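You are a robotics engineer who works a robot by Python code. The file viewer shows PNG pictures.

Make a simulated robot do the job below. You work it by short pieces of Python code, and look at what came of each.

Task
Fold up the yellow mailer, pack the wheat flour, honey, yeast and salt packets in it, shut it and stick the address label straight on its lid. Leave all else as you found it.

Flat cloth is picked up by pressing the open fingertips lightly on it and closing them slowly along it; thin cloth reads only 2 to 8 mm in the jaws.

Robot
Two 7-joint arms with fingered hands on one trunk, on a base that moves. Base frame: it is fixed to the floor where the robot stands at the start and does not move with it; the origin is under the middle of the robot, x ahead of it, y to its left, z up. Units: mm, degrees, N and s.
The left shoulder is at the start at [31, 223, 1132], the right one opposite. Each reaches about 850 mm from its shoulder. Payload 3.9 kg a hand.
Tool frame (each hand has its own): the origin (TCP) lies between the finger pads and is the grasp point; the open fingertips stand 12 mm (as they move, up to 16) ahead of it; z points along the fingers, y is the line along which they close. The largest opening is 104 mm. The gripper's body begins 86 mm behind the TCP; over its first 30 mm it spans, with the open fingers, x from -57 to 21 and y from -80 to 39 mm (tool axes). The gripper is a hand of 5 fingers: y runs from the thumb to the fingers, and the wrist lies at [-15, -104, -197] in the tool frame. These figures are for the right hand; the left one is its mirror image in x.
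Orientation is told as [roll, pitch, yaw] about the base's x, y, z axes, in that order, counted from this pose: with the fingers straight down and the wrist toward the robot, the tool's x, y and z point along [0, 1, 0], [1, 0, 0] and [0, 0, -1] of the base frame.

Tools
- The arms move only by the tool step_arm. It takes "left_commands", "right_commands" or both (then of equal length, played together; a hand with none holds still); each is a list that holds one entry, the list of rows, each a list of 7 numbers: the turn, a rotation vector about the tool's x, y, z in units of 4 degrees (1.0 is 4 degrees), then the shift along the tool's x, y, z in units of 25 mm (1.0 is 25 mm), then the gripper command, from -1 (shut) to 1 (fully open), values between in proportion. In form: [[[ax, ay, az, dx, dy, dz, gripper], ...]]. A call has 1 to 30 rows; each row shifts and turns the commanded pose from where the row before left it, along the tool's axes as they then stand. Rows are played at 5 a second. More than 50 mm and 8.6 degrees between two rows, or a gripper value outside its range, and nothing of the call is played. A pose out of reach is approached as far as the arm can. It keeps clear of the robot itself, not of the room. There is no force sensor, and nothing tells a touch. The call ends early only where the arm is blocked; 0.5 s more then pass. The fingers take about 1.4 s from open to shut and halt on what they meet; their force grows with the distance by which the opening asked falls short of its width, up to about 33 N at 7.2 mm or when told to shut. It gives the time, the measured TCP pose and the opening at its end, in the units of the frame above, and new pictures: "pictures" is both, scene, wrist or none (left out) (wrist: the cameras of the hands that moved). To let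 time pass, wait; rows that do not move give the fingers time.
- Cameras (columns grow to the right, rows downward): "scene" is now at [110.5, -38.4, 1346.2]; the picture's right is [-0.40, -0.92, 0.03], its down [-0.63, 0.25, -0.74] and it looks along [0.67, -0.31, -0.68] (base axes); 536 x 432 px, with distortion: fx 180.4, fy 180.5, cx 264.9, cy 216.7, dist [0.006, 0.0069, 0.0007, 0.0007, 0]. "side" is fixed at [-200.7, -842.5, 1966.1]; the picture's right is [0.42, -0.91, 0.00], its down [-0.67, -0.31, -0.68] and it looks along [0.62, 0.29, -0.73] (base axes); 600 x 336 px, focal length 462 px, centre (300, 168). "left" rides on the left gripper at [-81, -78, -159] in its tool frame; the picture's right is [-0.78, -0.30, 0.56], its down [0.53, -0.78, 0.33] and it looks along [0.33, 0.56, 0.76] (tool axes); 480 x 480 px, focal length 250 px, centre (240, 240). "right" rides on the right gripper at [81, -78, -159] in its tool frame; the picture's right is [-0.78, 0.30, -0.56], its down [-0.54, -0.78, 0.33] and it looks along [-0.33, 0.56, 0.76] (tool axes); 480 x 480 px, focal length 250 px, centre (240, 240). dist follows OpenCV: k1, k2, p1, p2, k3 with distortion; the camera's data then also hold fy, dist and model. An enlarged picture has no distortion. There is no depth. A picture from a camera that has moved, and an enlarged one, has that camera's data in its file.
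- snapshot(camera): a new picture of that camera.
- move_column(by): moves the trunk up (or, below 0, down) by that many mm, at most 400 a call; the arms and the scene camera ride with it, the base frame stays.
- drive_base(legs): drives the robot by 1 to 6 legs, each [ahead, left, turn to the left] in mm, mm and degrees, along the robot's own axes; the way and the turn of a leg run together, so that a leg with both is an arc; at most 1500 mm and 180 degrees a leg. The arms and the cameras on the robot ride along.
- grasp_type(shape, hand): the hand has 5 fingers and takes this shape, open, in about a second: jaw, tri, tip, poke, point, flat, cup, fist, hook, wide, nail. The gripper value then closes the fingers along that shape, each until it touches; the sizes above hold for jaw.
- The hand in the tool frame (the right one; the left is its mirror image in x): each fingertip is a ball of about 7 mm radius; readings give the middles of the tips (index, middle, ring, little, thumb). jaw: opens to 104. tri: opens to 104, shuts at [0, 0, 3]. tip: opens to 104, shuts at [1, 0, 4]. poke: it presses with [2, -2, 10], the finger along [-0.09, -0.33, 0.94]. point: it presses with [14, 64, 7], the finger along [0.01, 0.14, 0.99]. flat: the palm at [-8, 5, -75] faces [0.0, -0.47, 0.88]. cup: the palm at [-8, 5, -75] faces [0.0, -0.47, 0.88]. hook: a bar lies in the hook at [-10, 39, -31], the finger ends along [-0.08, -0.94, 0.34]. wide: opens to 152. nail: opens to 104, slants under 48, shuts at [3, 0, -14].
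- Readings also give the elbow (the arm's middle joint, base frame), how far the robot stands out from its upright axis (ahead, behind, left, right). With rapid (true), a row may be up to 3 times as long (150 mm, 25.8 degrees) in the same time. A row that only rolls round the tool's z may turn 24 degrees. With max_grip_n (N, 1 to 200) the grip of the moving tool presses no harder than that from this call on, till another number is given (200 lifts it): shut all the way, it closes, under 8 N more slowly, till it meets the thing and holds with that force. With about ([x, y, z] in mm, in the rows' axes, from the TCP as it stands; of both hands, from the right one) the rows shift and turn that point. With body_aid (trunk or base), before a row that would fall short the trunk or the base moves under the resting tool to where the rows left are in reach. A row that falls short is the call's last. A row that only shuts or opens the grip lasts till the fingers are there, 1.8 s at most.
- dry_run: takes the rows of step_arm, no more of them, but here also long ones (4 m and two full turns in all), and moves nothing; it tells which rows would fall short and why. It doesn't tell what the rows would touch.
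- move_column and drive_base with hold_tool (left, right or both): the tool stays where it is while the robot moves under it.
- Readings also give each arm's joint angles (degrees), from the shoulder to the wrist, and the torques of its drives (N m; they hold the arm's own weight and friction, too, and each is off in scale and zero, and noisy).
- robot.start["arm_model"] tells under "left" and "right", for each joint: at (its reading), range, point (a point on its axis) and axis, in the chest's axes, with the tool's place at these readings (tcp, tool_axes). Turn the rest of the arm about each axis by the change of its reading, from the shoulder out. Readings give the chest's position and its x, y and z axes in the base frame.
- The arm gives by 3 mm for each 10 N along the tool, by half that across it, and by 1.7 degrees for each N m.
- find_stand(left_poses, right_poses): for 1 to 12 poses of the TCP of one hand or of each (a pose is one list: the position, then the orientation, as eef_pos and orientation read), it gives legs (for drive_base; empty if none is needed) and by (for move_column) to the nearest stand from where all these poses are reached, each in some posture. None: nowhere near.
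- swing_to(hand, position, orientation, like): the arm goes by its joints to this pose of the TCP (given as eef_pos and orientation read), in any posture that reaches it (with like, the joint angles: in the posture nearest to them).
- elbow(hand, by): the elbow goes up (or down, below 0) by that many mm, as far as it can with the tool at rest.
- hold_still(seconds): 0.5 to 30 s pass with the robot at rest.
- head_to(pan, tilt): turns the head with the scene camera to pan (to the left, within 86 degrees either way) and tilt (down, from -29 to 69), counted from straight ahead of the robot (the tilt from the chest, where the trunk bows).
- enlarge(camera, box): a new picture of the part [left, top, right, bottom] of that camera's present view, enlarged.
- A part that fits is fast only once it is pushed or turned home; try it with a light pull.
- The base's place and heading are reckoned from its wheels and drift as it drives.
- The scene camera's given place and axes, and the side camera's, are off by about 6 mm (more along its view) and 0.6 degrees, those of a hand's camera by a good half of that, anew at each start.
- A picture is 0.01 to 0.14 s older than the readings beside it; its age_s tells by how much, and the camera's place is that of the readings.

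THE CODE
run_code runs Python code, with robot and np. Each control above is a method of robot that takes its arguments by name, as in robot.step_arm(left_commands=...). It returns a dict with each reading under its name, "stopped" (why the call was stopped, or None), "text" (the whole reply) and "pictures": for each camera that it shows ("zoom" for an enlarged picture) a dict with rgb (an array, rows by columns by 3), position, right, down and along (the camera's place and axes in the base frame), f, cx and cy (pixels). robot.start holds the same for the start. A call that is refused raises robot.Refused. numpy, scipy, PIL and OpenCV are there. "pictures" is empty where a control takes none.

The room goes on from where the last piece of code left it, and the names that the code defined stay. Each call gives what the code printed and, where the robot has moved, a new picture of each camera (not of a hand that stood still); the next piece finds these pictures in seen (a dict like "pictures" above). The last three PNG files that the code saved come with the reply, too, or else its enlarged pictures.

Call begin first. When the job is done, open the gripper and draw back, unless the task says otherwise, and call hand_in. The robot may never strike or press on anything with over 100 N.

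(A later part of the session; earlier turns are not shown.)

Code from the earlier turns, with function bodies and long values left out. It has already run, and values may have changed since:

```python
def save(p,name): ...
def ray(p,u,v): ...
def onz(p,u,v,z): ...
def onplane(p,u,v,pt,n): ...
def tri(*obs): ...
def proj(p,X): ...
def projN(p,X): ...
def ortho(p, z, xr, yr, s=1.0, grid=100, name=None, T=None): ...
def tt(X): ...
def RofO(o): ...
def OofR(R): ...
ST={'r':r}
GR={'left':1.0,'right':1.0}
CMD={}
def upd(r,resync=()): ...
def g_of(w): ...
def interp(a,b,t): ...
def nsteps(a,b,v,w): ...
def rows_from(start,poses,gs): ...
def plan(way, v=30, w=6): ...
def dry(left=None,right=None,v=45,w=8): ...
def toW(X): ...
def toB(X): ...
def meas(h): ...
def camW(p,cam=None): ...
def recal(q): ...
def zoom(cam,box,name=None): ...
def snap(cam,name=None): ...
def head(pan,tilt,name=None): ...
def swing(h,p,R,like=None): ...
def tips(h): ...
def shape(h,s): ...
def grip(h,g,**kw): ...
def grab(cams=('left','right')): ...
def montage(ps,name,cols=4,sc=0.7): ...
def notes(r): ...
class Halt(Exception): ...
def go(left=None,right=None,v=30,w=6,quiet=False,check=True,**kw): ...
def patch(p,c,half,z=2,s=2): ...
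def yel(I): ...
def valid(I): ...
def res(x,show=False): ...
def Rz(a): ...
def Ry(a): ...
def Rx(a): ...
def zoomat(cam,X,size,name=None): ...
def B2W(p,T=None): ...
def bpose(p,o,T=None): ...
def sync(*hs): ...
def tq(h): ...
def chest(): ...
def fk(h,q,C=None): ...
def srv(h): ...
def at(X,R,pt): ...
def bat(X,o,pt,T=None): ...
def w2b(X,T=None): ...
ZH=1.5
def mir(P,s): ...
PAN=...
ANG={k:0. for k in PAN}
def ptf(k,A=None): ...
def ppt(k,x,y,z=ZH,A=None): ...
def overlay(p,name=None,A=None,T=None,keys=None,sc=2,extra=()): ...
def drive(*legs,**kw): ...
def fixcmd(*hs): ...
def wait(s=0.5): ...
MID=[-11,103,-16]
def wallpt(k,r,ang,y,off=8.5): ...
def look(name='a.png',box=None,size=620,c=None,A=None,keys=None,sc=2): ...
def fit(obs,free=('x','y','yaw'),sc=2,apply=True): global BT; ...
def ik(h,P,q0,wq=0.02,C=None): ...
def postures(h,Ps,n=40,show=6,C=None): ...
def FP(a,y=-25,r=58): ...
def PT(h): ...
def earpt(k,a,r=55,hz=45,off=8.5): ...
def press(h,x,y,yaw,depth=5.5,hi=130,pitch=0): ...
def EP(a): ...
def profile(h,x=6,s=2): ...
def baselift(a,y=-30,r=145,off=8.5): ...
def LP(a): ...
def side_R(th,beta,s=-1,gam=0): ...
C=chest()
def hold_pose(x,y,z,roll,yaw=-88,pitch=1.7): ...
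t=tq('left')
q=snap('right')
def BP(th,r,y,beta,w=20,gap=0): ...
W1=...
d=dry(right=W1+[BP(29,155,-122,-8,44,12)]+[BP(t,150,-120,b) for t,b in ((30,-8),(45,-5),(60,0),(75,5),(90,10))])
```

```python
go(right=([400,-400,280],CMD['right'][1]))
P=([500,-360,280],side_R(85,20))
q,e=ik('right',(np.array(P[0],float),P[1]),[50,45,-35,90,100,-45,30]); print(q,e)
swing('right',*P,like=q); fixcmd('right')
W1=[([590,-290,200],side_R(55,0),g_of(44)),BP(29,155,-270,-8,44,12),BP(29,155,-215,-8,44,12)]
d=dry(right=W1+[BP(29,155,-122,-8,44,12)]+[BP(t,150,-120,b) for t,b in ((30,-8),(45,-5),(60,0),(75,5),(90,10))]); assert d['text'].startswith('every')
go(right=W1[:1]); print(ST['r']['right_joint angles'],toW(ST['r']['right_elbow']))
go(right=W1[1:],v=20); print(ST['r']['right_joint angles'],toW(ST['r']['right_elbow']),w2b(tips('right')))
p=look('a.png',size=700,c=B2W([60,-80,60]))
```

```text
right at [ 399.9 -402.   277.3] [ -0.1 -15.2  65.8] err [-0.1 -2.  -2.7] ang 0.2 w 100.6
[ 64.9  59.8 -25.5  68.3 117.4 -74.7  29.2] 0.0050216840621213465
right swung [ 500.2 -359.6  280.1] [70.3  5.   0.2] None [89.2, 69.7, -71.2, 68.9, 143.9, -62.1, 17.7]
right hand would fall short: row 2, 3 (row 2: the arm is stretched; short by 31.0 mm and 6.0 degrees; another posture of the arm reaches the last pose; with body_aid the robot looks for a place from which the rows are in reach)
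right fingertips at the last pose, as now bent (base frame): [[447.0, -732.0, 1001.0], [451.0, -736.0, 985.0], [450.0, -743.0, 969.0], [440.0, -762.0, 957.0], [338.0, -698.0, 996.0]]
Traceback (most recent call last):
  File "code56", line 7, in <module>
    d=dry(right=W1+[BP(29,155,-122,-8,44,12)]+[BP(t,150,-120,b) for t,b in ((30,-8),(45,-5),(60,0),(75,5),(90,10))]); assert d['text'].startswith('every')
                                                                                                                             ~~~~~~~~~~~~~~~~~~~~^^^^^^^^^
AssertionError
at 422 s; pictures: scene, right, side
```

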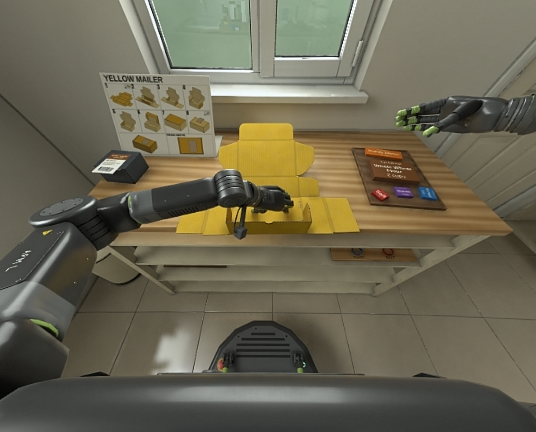

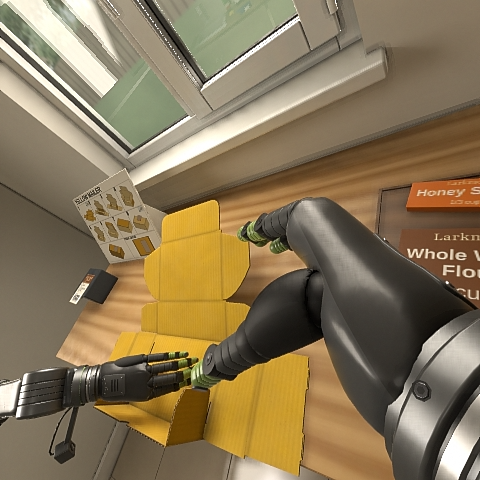

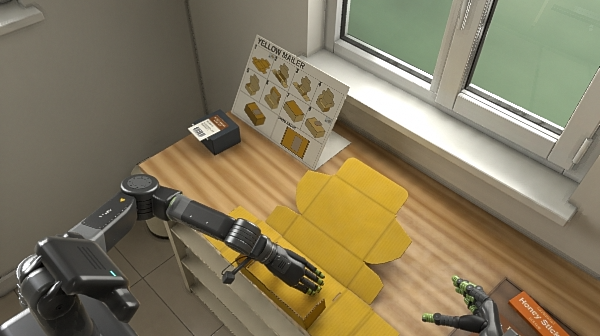

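```python
SH={'left':'jaw','right':'jaw'}
_shape=shape
def shape(h,s):
    r=robot.grasp_type(shape=s,hand=h); upd(r); GR[h]=1.0; SH[h]=s; wait(0.5); print(h,s,ST['r'][h+'_fingertips'])
def hand_sph(h,sh,w=104):
    S=[]
    def chain(n,pts,r):
        pts=np.array(pts,float)
        for i in range(len(pts)-1):
            k=max(1,int(np.linalg.norm(pts[i+1]-pts[i])/9))
            for j in range(k+(i==len(pts)-2)): 
                S.append((n+('tip' if i==len(pts)-2 and j==k else ''),pts[i]+(pts[i+1]-pts[i])*j/k,r[i]+(r[i+1]-r[i])*j/k))
    for x in (6,-17,-39): chain('palm',[(x,22-max(0,-x-20)*.4,-85),(x*.9,-10,-102),(x*.6-6,-38,-117)],[13,14,18])
    chain('flange',[(-15,-52,-135),(-15,-72,-158)],[30,37]); S.append(('wrist',np.array([-15,-104,-197.]),48))
    S.append(('cam',np.array([86,-87,-171.]),25)); chain('brk',[(15,-80,-167),(65,-85,-169)],[9,9])
    M=[(8,32,-80),(-11,34,-84),(-29,30,-84),(-45,24,-88)]; N=['idx','mid','ring','lit']; FR=[10,8.5,8,7]
    def f(v): return np.interp(w,[0,30,62,104],v)
    curl=[None,[(-10,34,-32),(-9,4,-32),(-9,-4,-47)],[(-27,28,-36),(-25,0,-38),(-25,-8,-55)],[(-41,20,-48),(-38,-3,-46),(-37,-9,-61)]]
    jaw=[[(6,f([19,38,47,48]),-34),(6,f([12,32,43,56]),-10),(6,f([5,23,38.5,59]),3.5)],
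         [(-11,f([33,49,57,63]),f([-32,-35,-39,-44])),(-11,f([17,37,50,64]),f([-10,-10,-11,-15])),(-11,f([5,23,39,59.5]),3.5)],
         [(-28,f([22,38,48,52]),-38),(-28,f([14,32,44,57]),-14),(-28,f([5,23,39,60]),0)],
         [(-44,f([15,27,33,42]),-50),(-43,f([10,26,36,51]),f([-28,-28,-28,-33])),(-43,f([7,25,37,57]),f([-12,-12,-12,-19]))]]
    th=[(0,f([-35,-39,-42,-43]),-53),(0,f([-14,-30,-41,-54]),-18),(0,f([-5,-22,-38,-59]),2.5)]; t1=(0,-30,-72)
    if sh=='jaw': Fg=jaw
    elif sh=='tip': Fg=[[(x-6,y,z) for x,y,z in jaw[0]]]+curl[1:]
    elif sh=='point': Fg=[[(11,46,-40),(13,54,-15),(14,62,1)]]+curl[1:]; th=[(10,-15,-50),(16,10,-29),(18,33,-27)]; t1=(5,-22,-72)
    elif sh=='poke': Fg=[[(5,17,-36),(3,9,-12),(1,5,4.5)]]+curl[1:]; th=[(5,-42,-52),(9,-20,-28),(12,0,-39)]; t1=(2,-33,-72)
    elif sh=='flat': Fg=[[(10,68,-52),(11,84,-33),(12,95,-22)],[(-11,72,-52),(-11,92,-32),(-11,103,-17)],[(-31,66,-53),(-32,83,-33),(-33,93,-20)],[(-50,52,-60),(-53,63,-43),(-55,71,-31)]]; th=[(33,10,-76),(40,38,-57),(44,54,-46)]; t1=(22,-8,-88)
    for n,m,g in zip(N,M,Fg): chain(n,[m]+g,FR)
    chain('th',[(0,-27,-92),t1]+th,[14,15,10,9,8])
    P=np.array([s[1] for s in S]); 
    if h=='left': P[:,0]*=-1
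    return [s[0] for s in S],P,np.array([s[2] for s in S],float)
def polydist(Q,poly):
    poly=np.array(poly,float); a=poly; b=np.roll(poly,-1,0); d=b-a
    t=np.clip(((Q[:,None,:2]-a)*d).sum(-1)/(d*d).sum(-1),0,1); e=np.linalg.norm(Q[:,None,:2]-(a+t[...,None]*d),axis=-1).min(1)
    x,y=Q[:,0:1],Q[:,1:2]; cr=((a[:,1]>y)!=(b[:,1]>y))&(x<a[:,0]+(y-a[:,1])*d[:,0]/np.where(d[:,1]==0,1e-9,d[:,1]))
    e[cr.sum(1)%2==1]=0
    return np.hypot(e,Q[:,2]-ZH)-1.5
def clear(h,P,A=None,sh=None,w=None,lim=8,other=None,T=None,tag='',skip=()):
    g=P[2] if len(P)>2 and P[2] is not None else GR[h]
    n,X,r=hand_sph(h,sh or SH[h],w if w is not None else (g+1)*52); X=X@P[1].T+P[0]; Xb=w2b(X,T); out={}
    def add(k,d):
        for i in np.where(d<lim)[0]:
            key=n[i]+'/'+k; out[key]=min(out.get(key,99),round(float(d[i]),1))
    add('table',np.hypot(np.maximum(380-X[:,0],0),np.maximum(X[:,2],0))-r)
    for k in PAN:
        if k in skip: continue
        R,t=ptf(k,{**ANG,**(A or {})}); add(k,polydist((Xb-t)@R,PAN[k][3])-r)
    if other is not None:
        oh='left' if h=='right' else 'right'; g2=other[2] if len(other)>2 and other[2] is not None else GR[oh]
        n2,X2,r2=hand_sph(oh,SH[oh],(g2+1)*52); X2=X2@other[1].T+other[0]
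        add('other',(np.linalg.norm(X[:,None]-X2,axis=-1)-r2).min(1)-r)
    print(tag,dict(sorted(out.items(),key=lambda x:x[1])[:9])); return out
def BP(th,r,y,beta,w=20,gap=0,gam=0): return bat(wallpt('B',r,th,y,off=8.5+gap),side_R(th,beta,gam=gam),(6,w/2+7.5,4))+(g_of(w),)
for b,gam in ((-8,0),(-15,0),(-15,8),(-15,-8),(-20,0)):
    P=BP(29,160,-205,b,44,12,gam); q,e=ik('right',P,[63,26,-39,48,102,-61,78]); clear('right',P,tag=(b,gam,q.round(),round(e)))
    P=BP(29,160,-122,b,44,12,gam); clear('right',P)
for t in (60,90,113): clear('left',CMD['left'],{'B':t,'lid':4},tag=t)
```

```text
(-8, 0, array([ 75.,  23., -38.,  17., 105., -75.,  59.]), 0) {}
 {}
(-15, 0, array([ 65.,  28., -35.,  37., 106., -66.,  71.]), 0) {}
 {}
(-15, 8, array([ 75.,  20., -32.,   7., 112., -77.,  51.]), 0) {}
 {}
(-15, -8, array([ 64.,  32., -40.,  48.,  99., -61.,  84.]), 0) {}
 {'lit/DR': 6.4, 'idx/DR': 7.4}
(-20, 0, array([ 60.,  31., -34.,  45., 106., -60.,  77.]), 0) {}
 {'palm/BR': 5.4}
60 {'idxtip/base': -7.9, 'idxtip/table': -4.9, 'thtip/base': -4.0, 'thtip/table': -1.0, 'midtip/base': 0.1, 'midtip/table': 3.1, 'idx/base': 3.1, 'th/base': 4.5, 'idx/table': 6.1}
90 {'idxtip/base': -7.9, 'idxtip/table': -4.9, 'thtip/base': -4.0, 'thtip/table': -1.0, 'midtip/base': 0.1, 'midtip/table': 3.1, 'idx/base': 3.1, 'th/base': 4.5, 'idx/table': 6.1}
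113 {'idxtip/base': -7.9, 'idxtip/table': -4.9, 'thtip/base': -4.0, 'thtip/table': -1.0, 'midtip/base': 0.1, 'midtip/table': 3.1, 'idx/base': 3.1, 'th/base': 4.5, 'idx/table': 6.1}
at 422 s; pictures: none, as the robot has not moved
```

```python
W1=[([560,-270,200],side_R(55,-10),g_of(44)),BP(29,160,-210,-17,44,14,-3),BP(29,158,-122,-15,44,13,-2)]
S1=[(t,BP(t,150,-120,b)) for t,b in ((30,-14),(38,-12),(46,-9),(54,-5),(62,0),(70,3),(78,6),(86,8),(92,10))]
for t,P in S1: clear('right',P,{'B':t,'lid':0},tag=t,other=CMD['left'])
d=dry(right=W1+[P for t,P in S1]); assert d['text'].startswith('every')
go(right=W1[:1]); print(ST['r']['right_joint angles'],toW(ST['r']['right_elbow']))
go(right=W1[1],v=20); print(ST['r']['right_joint angles'],toW(ST['r']['right_elbow']),w2b(tips('right')))
p=look('a.png',size=600,c=B2W([100,-100,60])); overlay(snap('right'),'b.png')
```

```text
30 {'idxtip/DR': -0.5, 'midtip/DR': -0.5, 'ringtip/DR': -0.5, 'ringtip/lid': 0.3, 'midtip/lid': 0.6, 'littip/DR': 1.5, 'lit/DR': 2.2, 'idxtip/lid': 3.2, 'palm/BR': 5.2}
38 {'idxtip/DR': -0.5, 'midtip/DR': -0.5, 'ringtip/DR': -0.5, 'midtip/lid': 0.9, 'ringtip/lid': 0.9, 'littip/DR': 1.5, 'lit/DR': 2.2, 'idxtip/lid': 3.2, 'mid/DR': 5.7}
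46 {'idxtip/DR': -0.5, 'midtip/DR': -0.5, 'ringtip/DR': -0.5, 'midtip/lid': 1.4, 'littip/DR': 1.5, 'ringtip/lid': 1.9, 'lit/DR': 2.2, 'idxtip/lid': 3.2, 'mid/DR': 5.7}
54 {'idxtip/DR': -0.5, 'midtip/DR': -0.5, 'ringtip/DR': -0.5, 'littip/DR': 1.5, 'midtip/lid': 2.1, 'lit/DR': 2.3, 'idxtip/lid': 3.2, 'ringtip/lid': 3.6, 'mid/DR': 5.7}
62 {'idxtip/DR': -0.5, 'midtip/DR': -0.5, 'ringtip/DR': -0.5, 'littip/DR': 1.5, 'lit/DR': 2.5, 'idxtip/lid': 3.2, 'midtip/lid': 3.2, 'mid/DR': 5.7, 'ringtip/lid': 5.9}
70 {'idxtip/DR': -0.5, 'midtip/DR': -0.5, 'ringtip/DR': -0.5, 'littip/DR': 1.5, 'lit/DR': 2.5, 'idxtip/lid': 3.2, 'midtip/lid': 3.8, 'mid/DR': 5.7, 'idx/DR': 6.8}
78 {'idxtip/DR': -0.5, 'midtip/DR': -0.5, 'ringtip/DR': -0.5, 'littip/DR': 1.5, 'lit/DR': 2.6, 'idxtip/lid': 3.2, 'midtip/lid': 4.5, 'mid/DR': 5.7, 'idx/DR': 6.8}
86 {'idxtip/DR': -0.5, 'midtip/DR': -0.5, 'ringtip/DR': -0.5, 'littip/DR': 1.5, 'lit/DR': 2.7, 'idxtip/lid': 3.2, 'midtip/lid': 5.0, 'mid/DR': 5.7, 'idx/DR': 6.8}
92 {'idxtip/DR': -0.5, 'midtip/DR': -0.5, 'ringtip/DR': -0.5, 'littip/DR': 1.5, 'lit/DR': 2.7, 'idxtip/lid': 3.2, 'midtip/lid': 5.5, 'mid/DR': 5.7, 'idx/DR': 6.8}
every row is in reach
right fingertips at the last pose, as now bent (base frame): [[442.0, -730.0, 1003.0], [447.0, -735.0, 987.0], [446.0, -742.0, 971.0], [437.0, -761.0, 959.0], [334.0, -697.0, 993.0]]
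right at [ 560.2 -269.   197.8] [100.1  34.8   0.2] err [ 0.2  1.  -2.2] ang 0.3 w 42.9
[68.7, 58.8, -61.2, 71.7, 145.3, -46.9, 49.6] [ 143.9 -490.4  214.4]
right at [ 646.4 -217.6   80.7] [101.4  61.6  -5.7] err [-0.4 -0.8 -1.5] ang 0.2 w 43.6
[73.9, 37.9, -72.2, 44.8, 136.6, -51.3, 70.8] [ 230.  -404.   196.7] [[ 229.  -210.7   58.3]
 [ 215.4 -205.7   50.1]
 [ 201.3 -205.2   41.9]
 [ 185.5 -212.5   32.9]
 [ 196.2 -207.   107.1]]
at 429 s; pictures: scene, right, side, a.png, b.png
```

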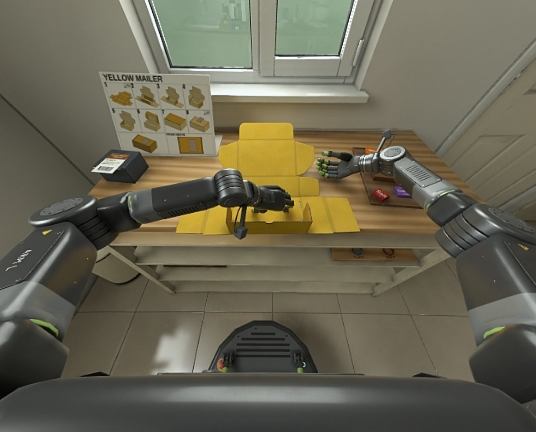

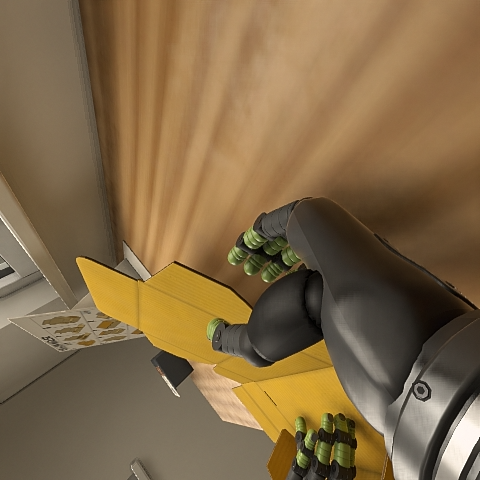

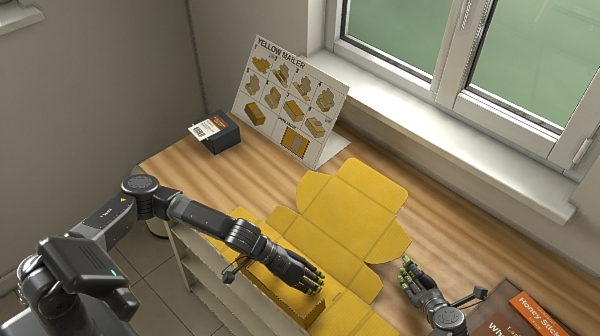

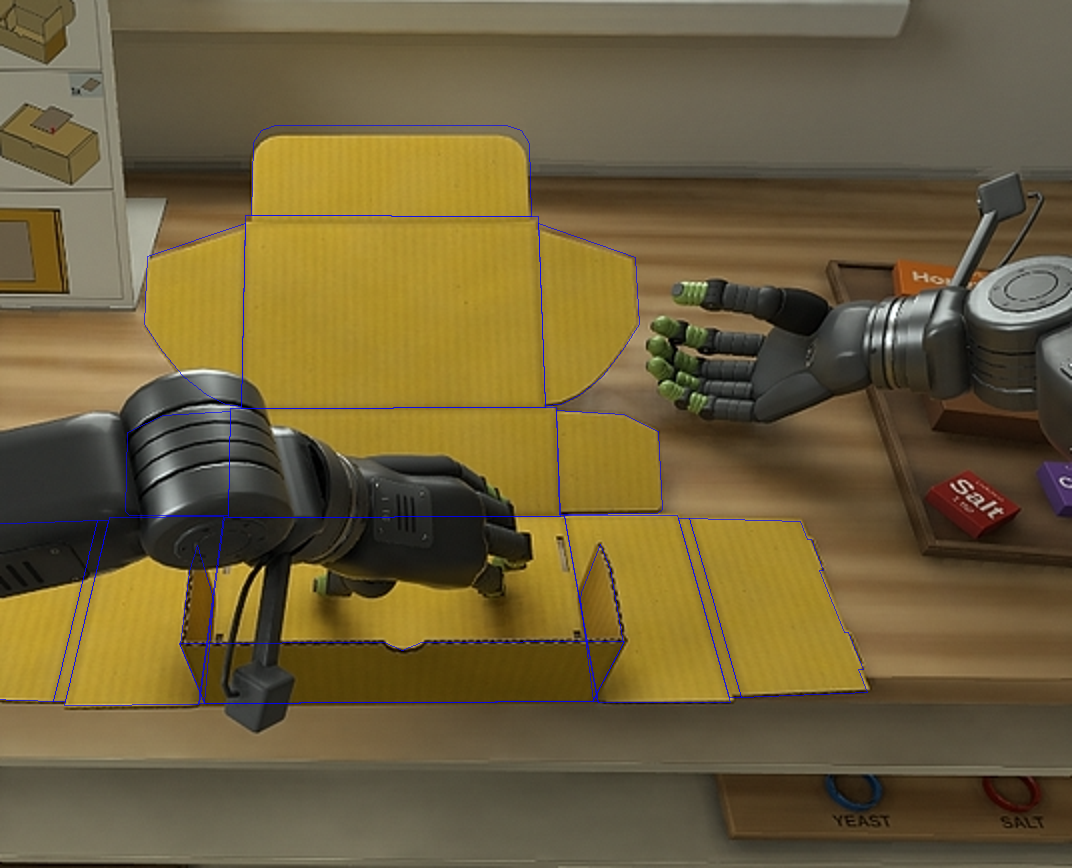

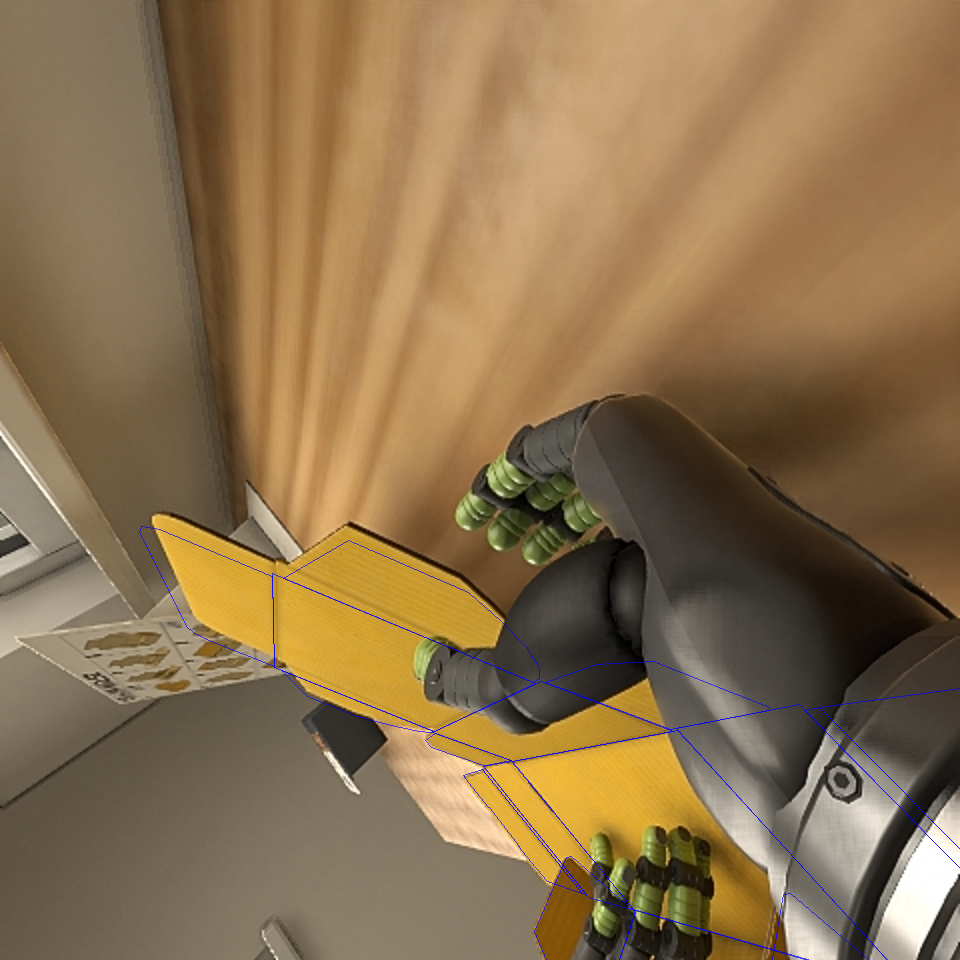

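```python
go(right=W1[2],v=12)
go(right=[P for t,P in S1[:4]],v=10,w=4); print('left',meas('left')[0]-CMD['left'][0])
ANG['B']=54; look('b.png',size=600,c=B2W([60,-40,100]))
go(right=[P for t,P in S1[4:8]],v=10,w=4); print('left',meas('left')[0]-CMD['left'][0])
ANG['B']=82; ANG['lid']=8
p=look('a.png',size=600,c=B2W([60,-40,120])); overlay(snap('right'),'c.png')
```

```text
right at [ 642.5 -130.8   80.3] [101.1  61.3  -3.5] err [-0.8 -1.3 -1.7] ang 0.3 w 43.6
right at [ 592.7 -131.   124. ] [95.2 36.2  1. ] err [ 0.7 -0.6  1. ] ang 0.3 w 19.3
left [-1.6 -3.3  7.1]
right at [ 515.7 -133.2  146.6] [81.8  4.1  0.7] err [-0.2 -0.5  0.2] ang 0.2 w 20.1
left [-1.6 -3.4  7.1]
at 441 s; pictures: scene, right, side, b.png, a.png, c.png
```

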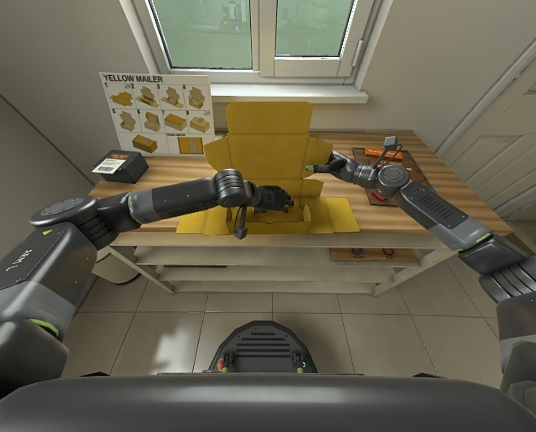

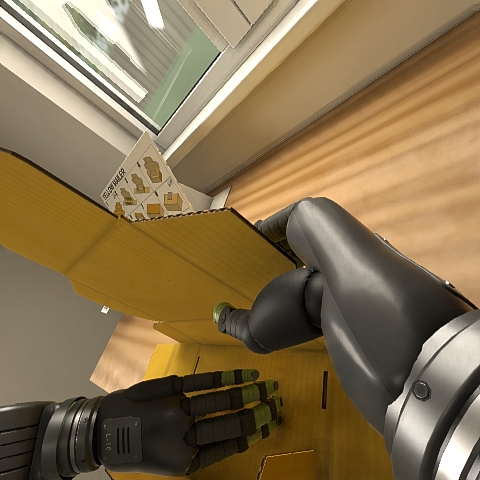

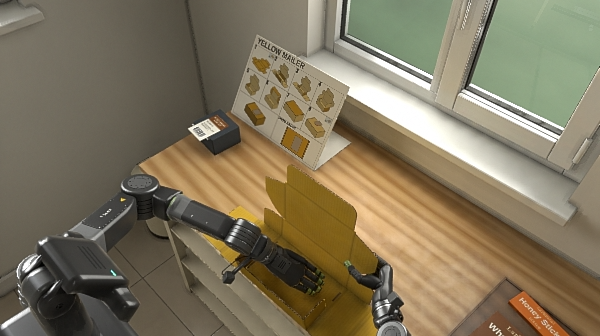

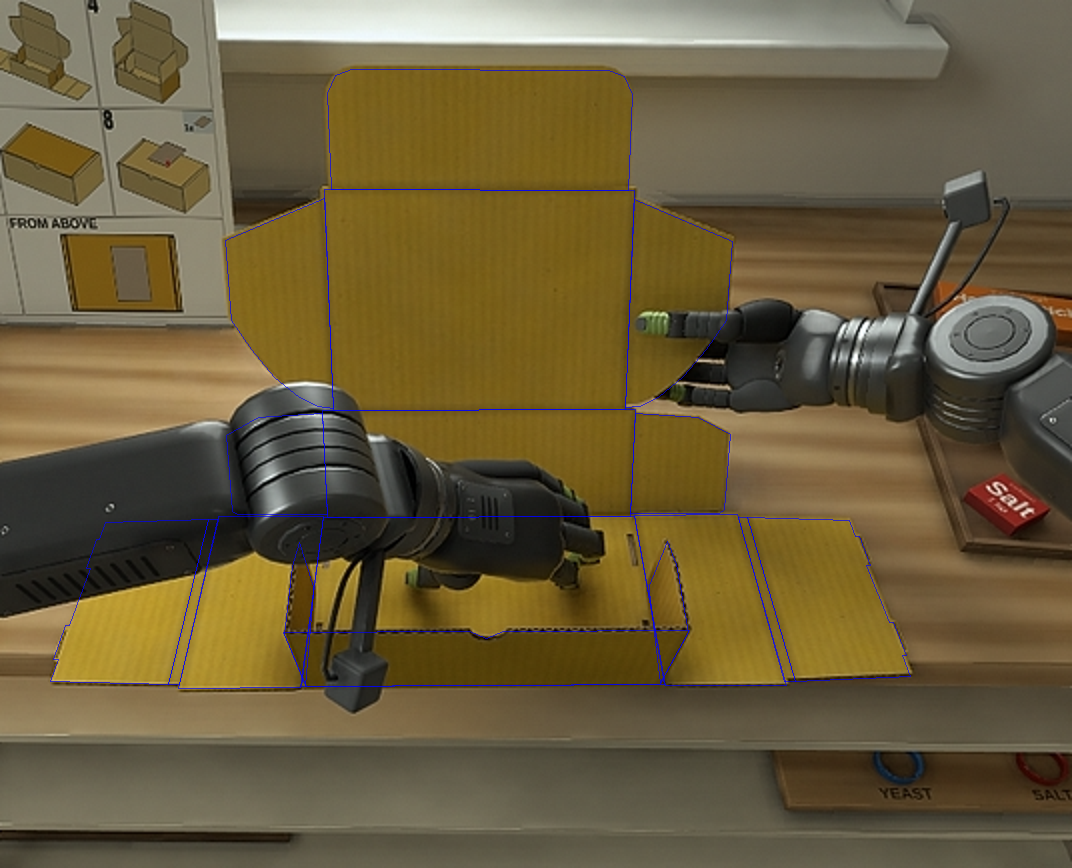

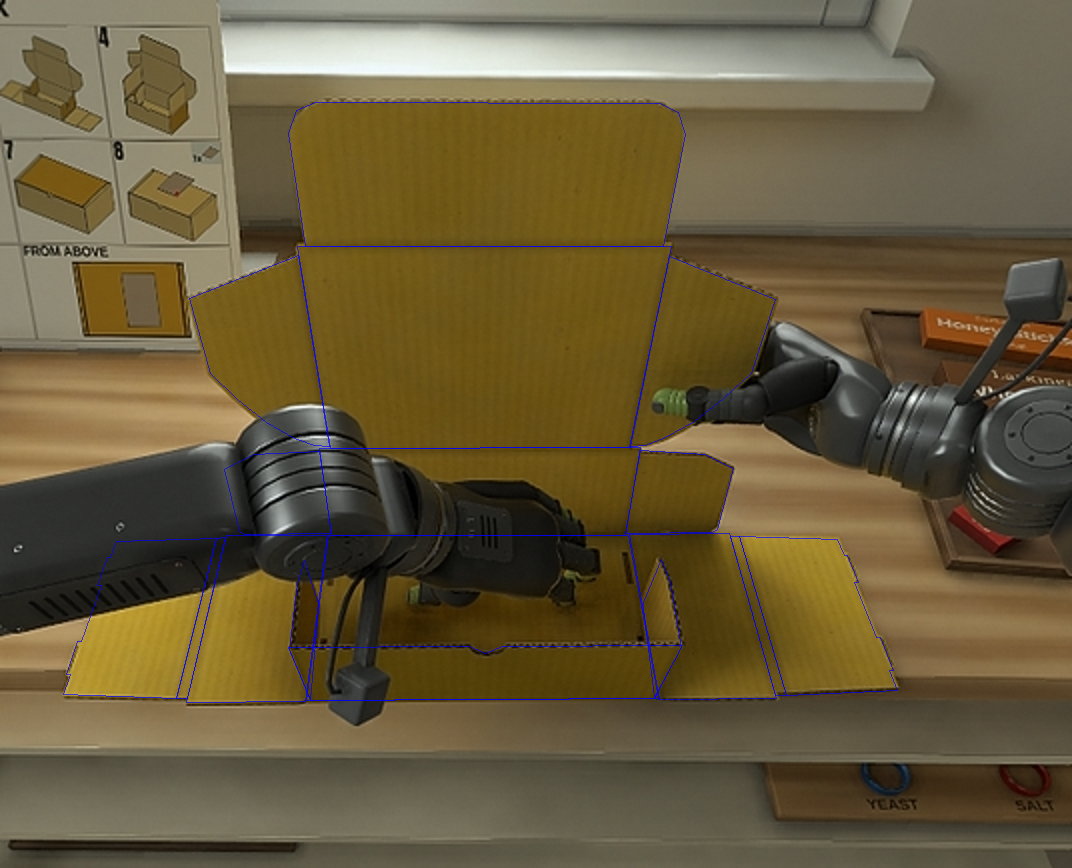

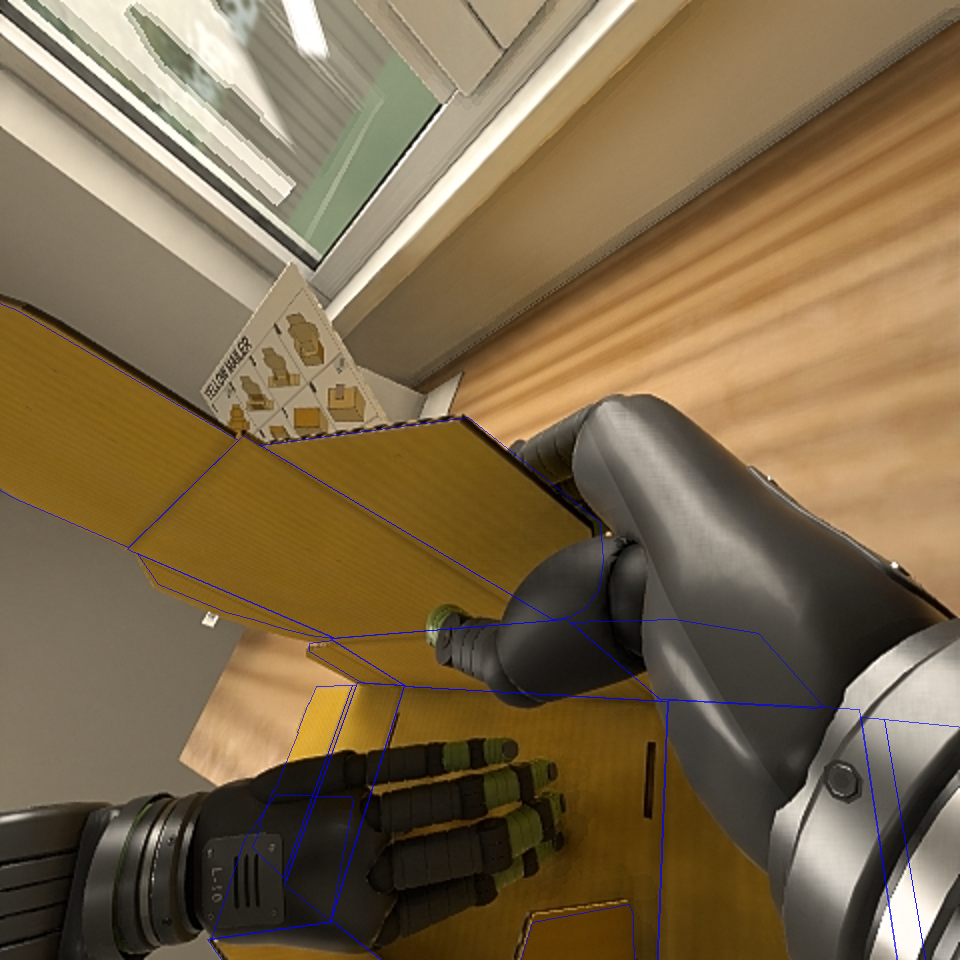

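```python
S2=[(t,BP(t,80,-117,24)) for t in (70,80,90,98,105,111,116)]
for t,P in S2: clear('right',P,{'B':t,'lid':2},tag=t,other=CMD['left'])
clear('left',CMD['left'],{'B':117,'lid':6},skip=('base',),lim=15)
Wt=[BP(76,150,-120,8),BP(72,120,-121,16),BP(70,95,-119,22)]
for t,P in zip((76,72,70),Wt): clear('right',P,{'B':t,'lid':2},tag=t)
d=dry(right=Wt+[P for t,P in S2]); assert d['text'].startswith('every')
go(right=Wt+[S2[0][1]],v=8,w=4)
go(right=[P for t,P in S2[1:4]],v=8,w=4); print('left',meas('left')[0]-CMD['left'][0])
ANG['B']=98; ANG['lid']=2
p=look('a.png',size=600,c=B2W([60,-40,120])); overlay(snap('right'),'c.png')
```

```text
70 {'idxtip/B': -0.5, 'midtip/BR': -0.5, 'ringtip/BR': -0.5, 'idxtip/BR': -0.1, 'midtip/B': 0.6, 'idxtip/DR': 0.6, 'idxtip/lid': 1.5, 'littip/BR': 1.5, 'lit/BR': 2.2}
80 {'idxtip/B': -0.5, 'midtip/BR': -0.5, 'ringtip/BR': -0.5, 'idxtip/BR': -0.1, 'midtip/B': 0.6, 'idxtip/DR': 0.6, 'idxtip/lid': 1.5, 'littip/BR': 1.5, 'lit/BR': 2.2}
90 {'idxtip/B': -0.5, 'midtip/BR': -0.5, 'ringtip/BR': -0.5, 'idxtip/BR': -0.1, 'midtip/B': 0.6, 'idxtip/DR': 0.6, 'idxtip/lid': 1.5, 'littip/BR': 1.5, 'lit/BR': 2.2}
98 {'idxtip/B': -0.5, 'midtip/BR': -0.5, 'ringtip/BR': -0.5, 'idxtip/BR': -0.1, 'midtip/B': 0.6, 'idxtip/DR': 0.6, 'idxtip/lid': 1.5, 'littip/BR': 1.5, 'lit/BR': 2.2}
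105 {'idxtip/B': -0.5, 'midtip/BR': -0.5, 'ringtip/BR': -0.5, 'idxtip/BR': -0.1, 'midtip/B': 0.6, 'idxtip/DR': 0.6, 'idxtip/lid': 1.5, 'littip/BR': 1.5, 'lit/BR': 2.2}
111 {'idxtip/B': -0.5, 'midtip/BR': -0.5, 'ringtip/BR': -0.5, 'idxtip/BR': -0.1, 'midtip/B': 0.6, 'idxtip/DR': 0.6, 'idxtip/lid': 1.5, 'littip/BR': 1.5, 'lit/BR': 2.2}
116 {'idxtip/B': -0.5, 'midtip/BR': -0.5, 'ringtip/BR': -0.5, 'idxtip/BR': -0.1, 'midtip/B': 0.6, 'idxtip/DR': 0.6, 'idxtip/lid': 1.5, 'littip/BR': 1.5, 'lit/BR': 2.2}
 {'wrist/tuck': -12.9, 'wrist/lid': -12.2, 'idxtip/table': -4.9, 'wrist/DL': -4.1, 'thtip/table': -1.0, 'flangetip/lid': 0.5, 'lit/lid': 0.7, 'midtip/table': 3.1, 'flange/lid': 3.3}
76 {'ringtip/DR': 0.7, 'midtip/DR': 1.3, 'idxtip/DR': 1.9, 'littip/DR': 2.2, 'lit/DR': 3.5, 'idxtip/lid': 4.9, 'midtip/lid': 6.1, 'mid/DR': 7.5}
72 {'ringtip/DR': -0.0, 'midtip/DR': 0.2, 'idxtip/DR': 0.8, 'littip/BR': 1.5, 'lit/BR': 3.0, 'ringtip/BR': 3.7, 'idxtip/lid': 4.8, 'mid/DR': 6.5}
70 {'midtip/BR': -0.5, 'ringtip/BR': -0.5, 'idxtip/DR': -0.1, 'midtip/B': 1.4, 'littip/BR': 1.5, 'midtip/DR': 1.7, 'lit/BR': 2.2, 'idxtip/lid': 2.8, 'mid/BR': 5.9}
every row is in reach
right fingertips at the last pose, as now bent (base frame): [[379.0, -706.0, 927.0], [383.0, -715.0, 913.0], [386.0, -727.0, 901.0], [385.0, -744.0, 894.0], [350.0, -700.0, 907.0]]
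right at [ 532.3 -132.4   76.8] [65.9 20.   0.6] err [-0.1 -1.7  0.7] ang 0.1 w 20.2
right at [ 495.4 -130.9   76.9] [65.9 -8.2  0.8] err [0.1 0.3 1.2] ang 0.2 w 19.1
left [ 0.2 -2.7  6. ]
at 449 s; pictures: scene, right, left, side, a.png, c.png
```

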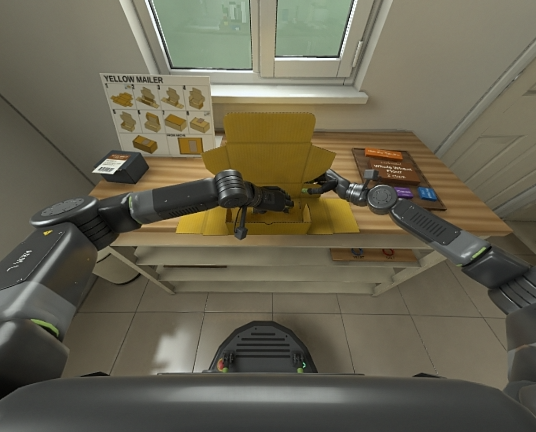

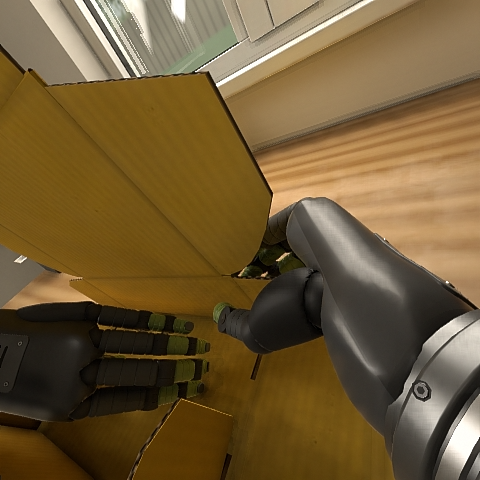

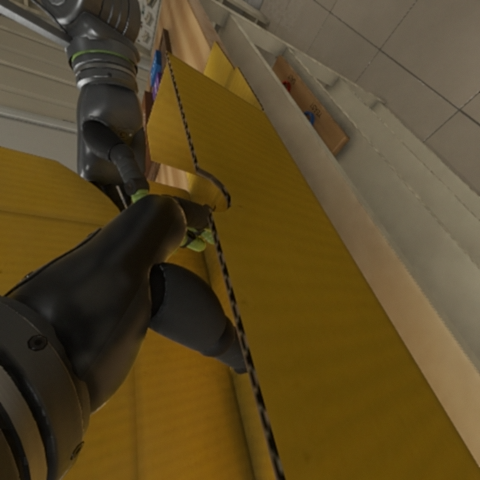

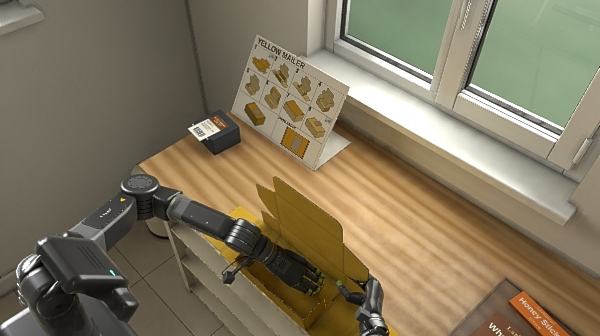

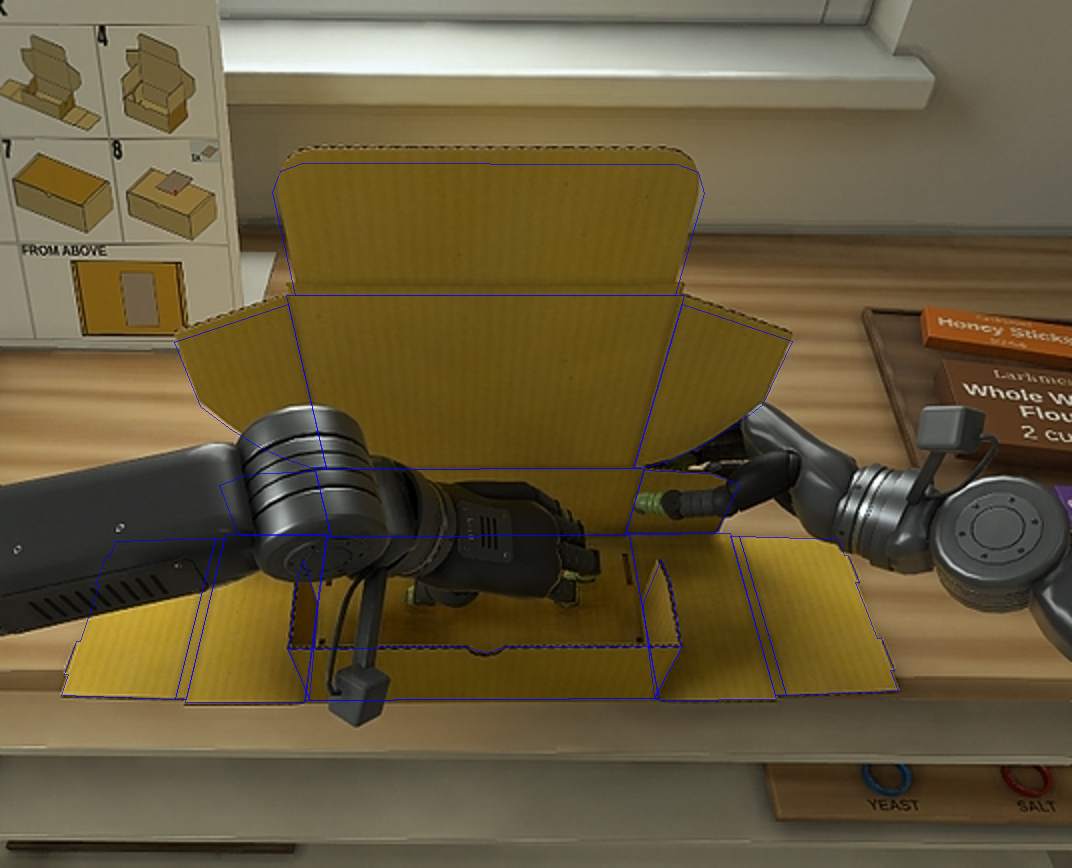

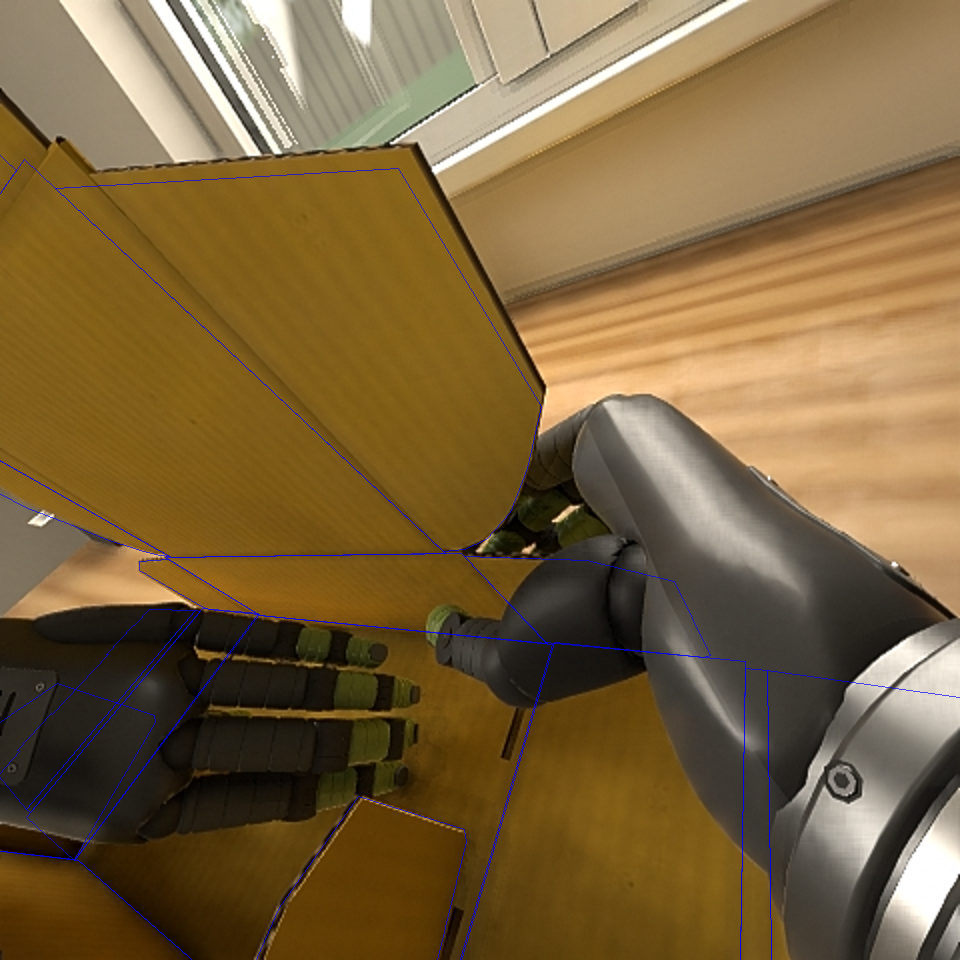

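```python
go(right=[BP(t,80,-117,24) for t in (105,111,115,118)],v=6,w=3); print('left',meas('left')[0]-CMD['left'][0])
ANG['B']=118; ANG['lid']=0
overlay(snap('right'),'b.png')
wait(10)
go(right=[BP(t,80,-117,24) for t in (112,105,98,92,86)],v=6,w=3)
ANG['B']=92
p=look('a.png',size=600,c=B2W([60,-40,120])); q=snap('right'); overlay(q,'c.png')
```

```text
right at [ 469.7 -132.9   65.2] [ 65.9 -28.2   0.8] err [-1.4 -1.4  0.7] ang 0.2 w 18.3
left [-0.  -2.9  5.9]
right at [ 510.  -131.5   78. ] [66.   4.2  0.6] err [-1.1 -0.5 -0.1] ang 0.2 w 20.2
at 464 s; pictures: scene, right, side, b.png, a.png, c.png
```

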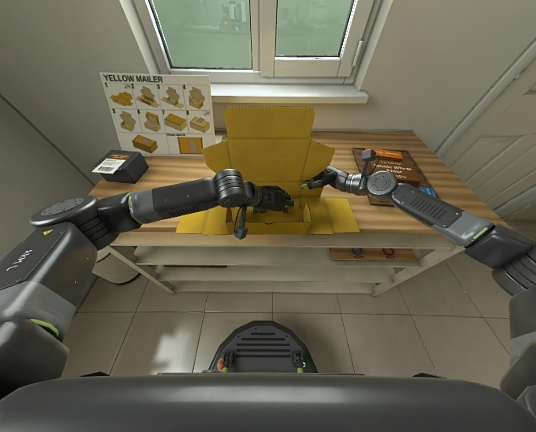

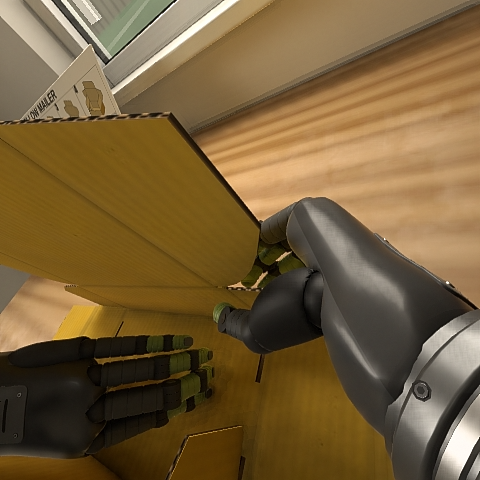

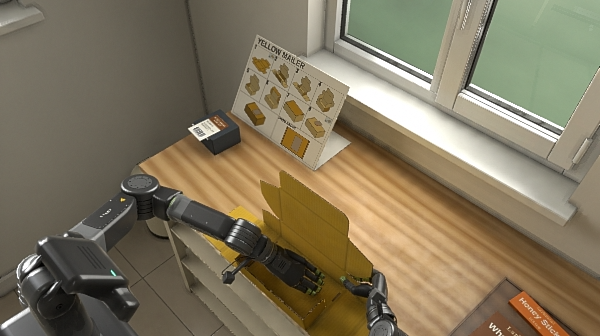

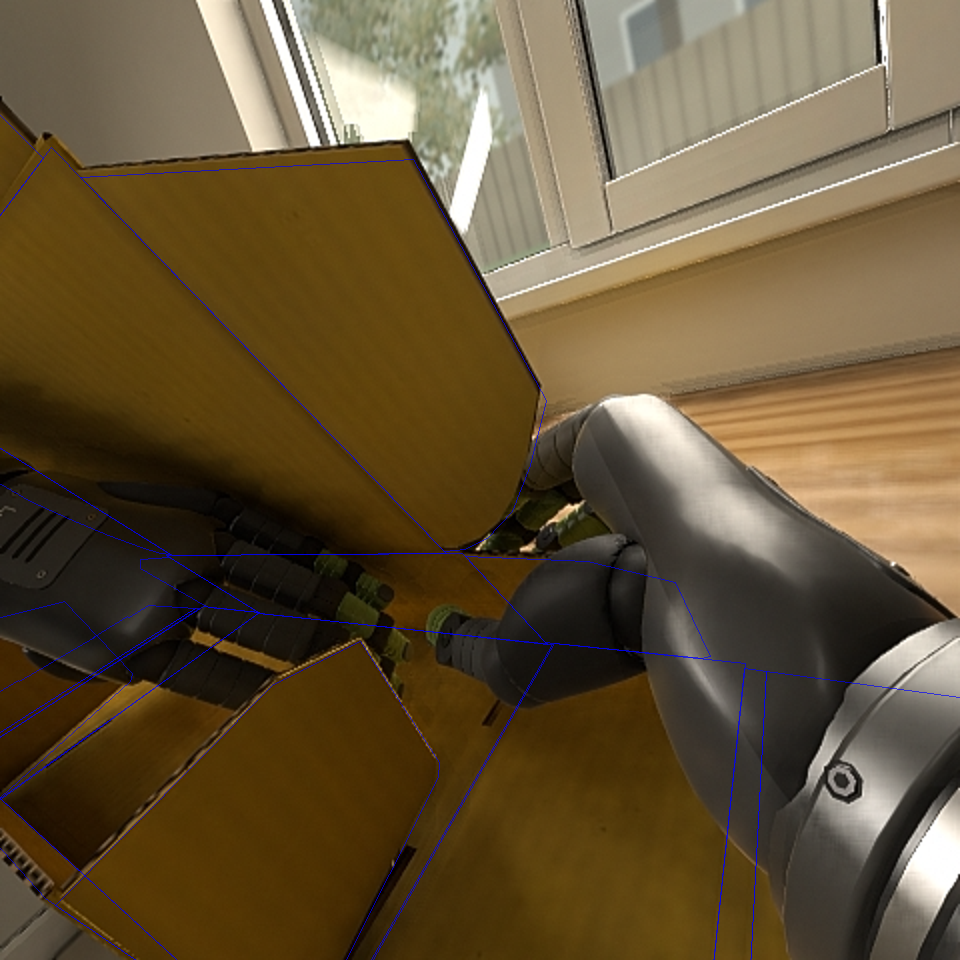

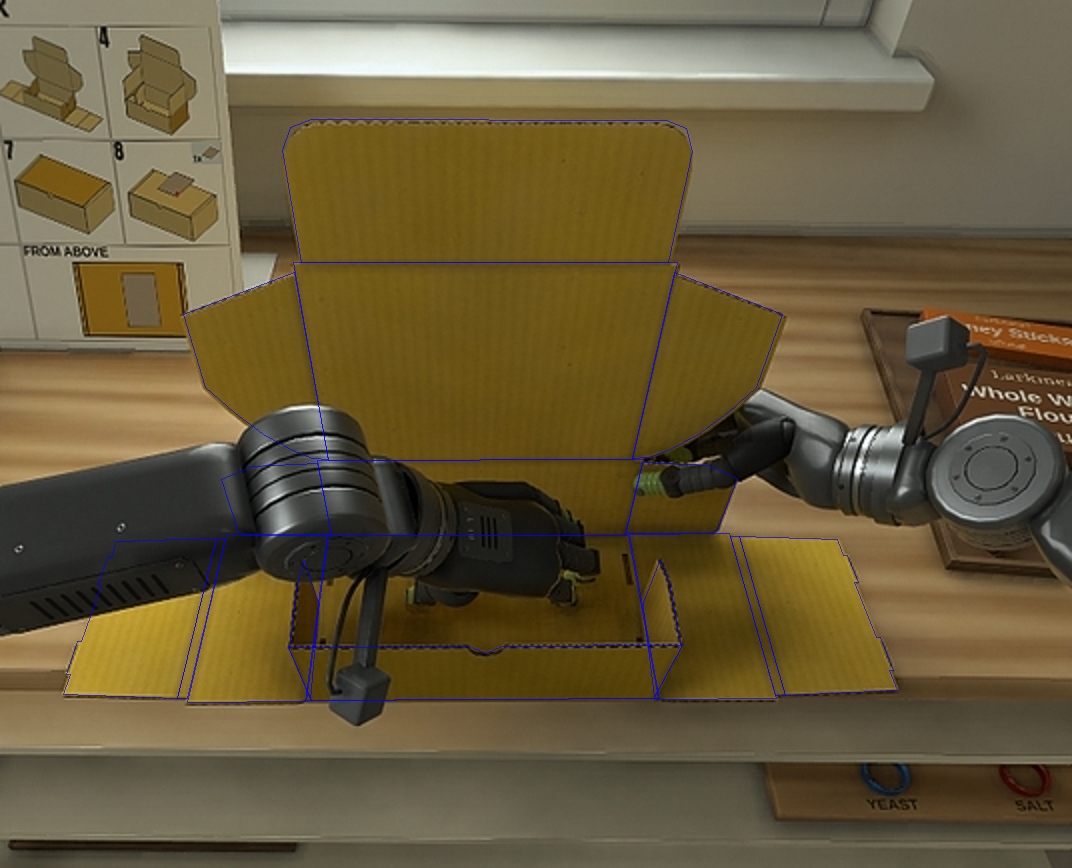

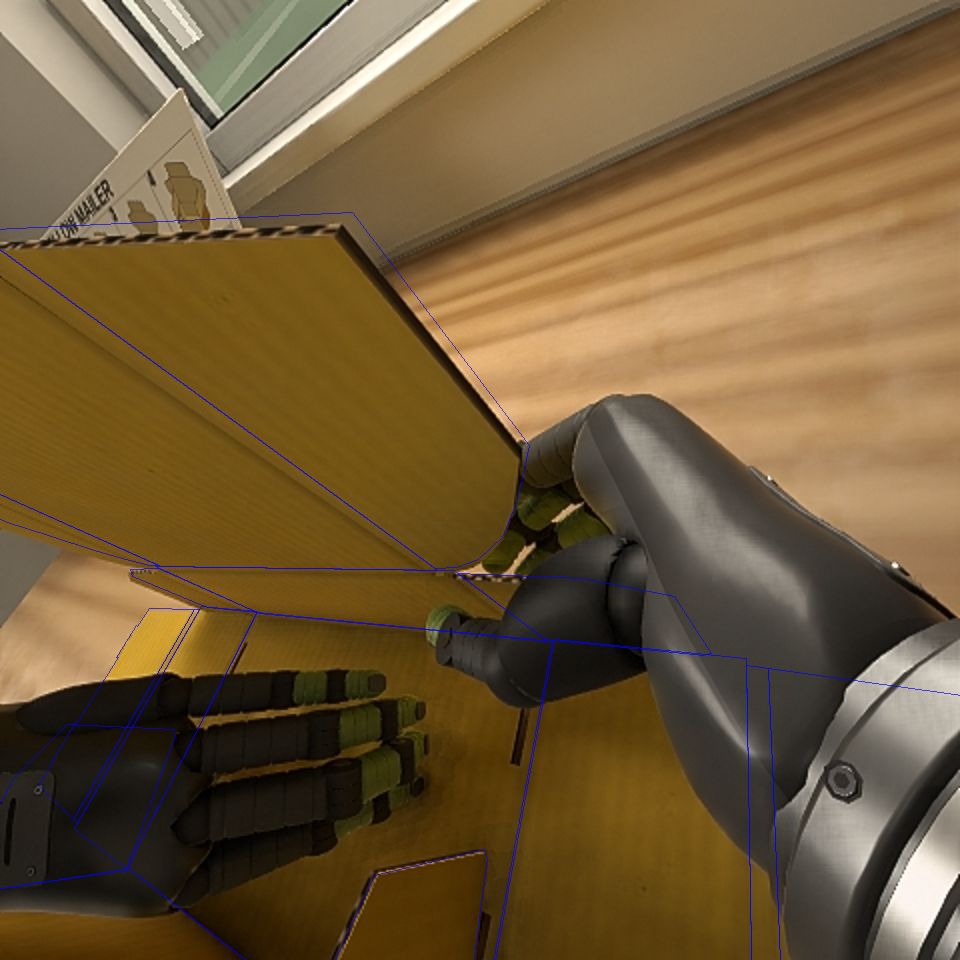

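```python
go(right=[BP(90,85,-125,24,w=30,gap=10),BP(90,125,-235,24,w=30,gap=10)],v=15)
z0=snap('right'); wait(20); z1=snap('right')
ks=['B','lid','DR','BR','tuck','F','FR']; ANG['B']=90
montage([overlay(z0,keys=ks),overlay(z1,keys=ks)],'a.png',sc=1)
def EP(a): return bat(earpt('BR',a,r=57),[0,-22,100-max(a,0)*0.2],PT('right'))
for a in (-20,0,30,60,90,120): clear('right',EP(a),{'BR':max(a,0),'B':91},sh='point',tag=a,other=CMD['left'])
clear('left',CMD['left'],{'BR':122},skip=('base',),lim=15)
```

```text
right at [ 511.8 -248.7  124.3] [66.1 -0.1  0.7] err [-0.6  0.3  1.7] ang 0.1 w 28.7
-20 {}
0 {'idxtip/BR': 0.9, 'idx/BR': 3.5}
30 {'idxtip/BR': 1.2}
60 {'idxtip/BR': 1.2}
90 {'idxtip/BR': 0.9}
120 {'idxtip/BR': 0.5}
 {'idxtip/table': -4.9, 'mid/BR': -1.9, 'thtip/table': -1.0, 'midtip/table': 3.1, 'midtip/BR': 4.0, 'idx/table': 6.1, 'th/table': 7.5, 'ring/BR': 7.5, 'idxtip/BR': 7.6}
at 486 s; pictures: scene, right, side, a.png
```

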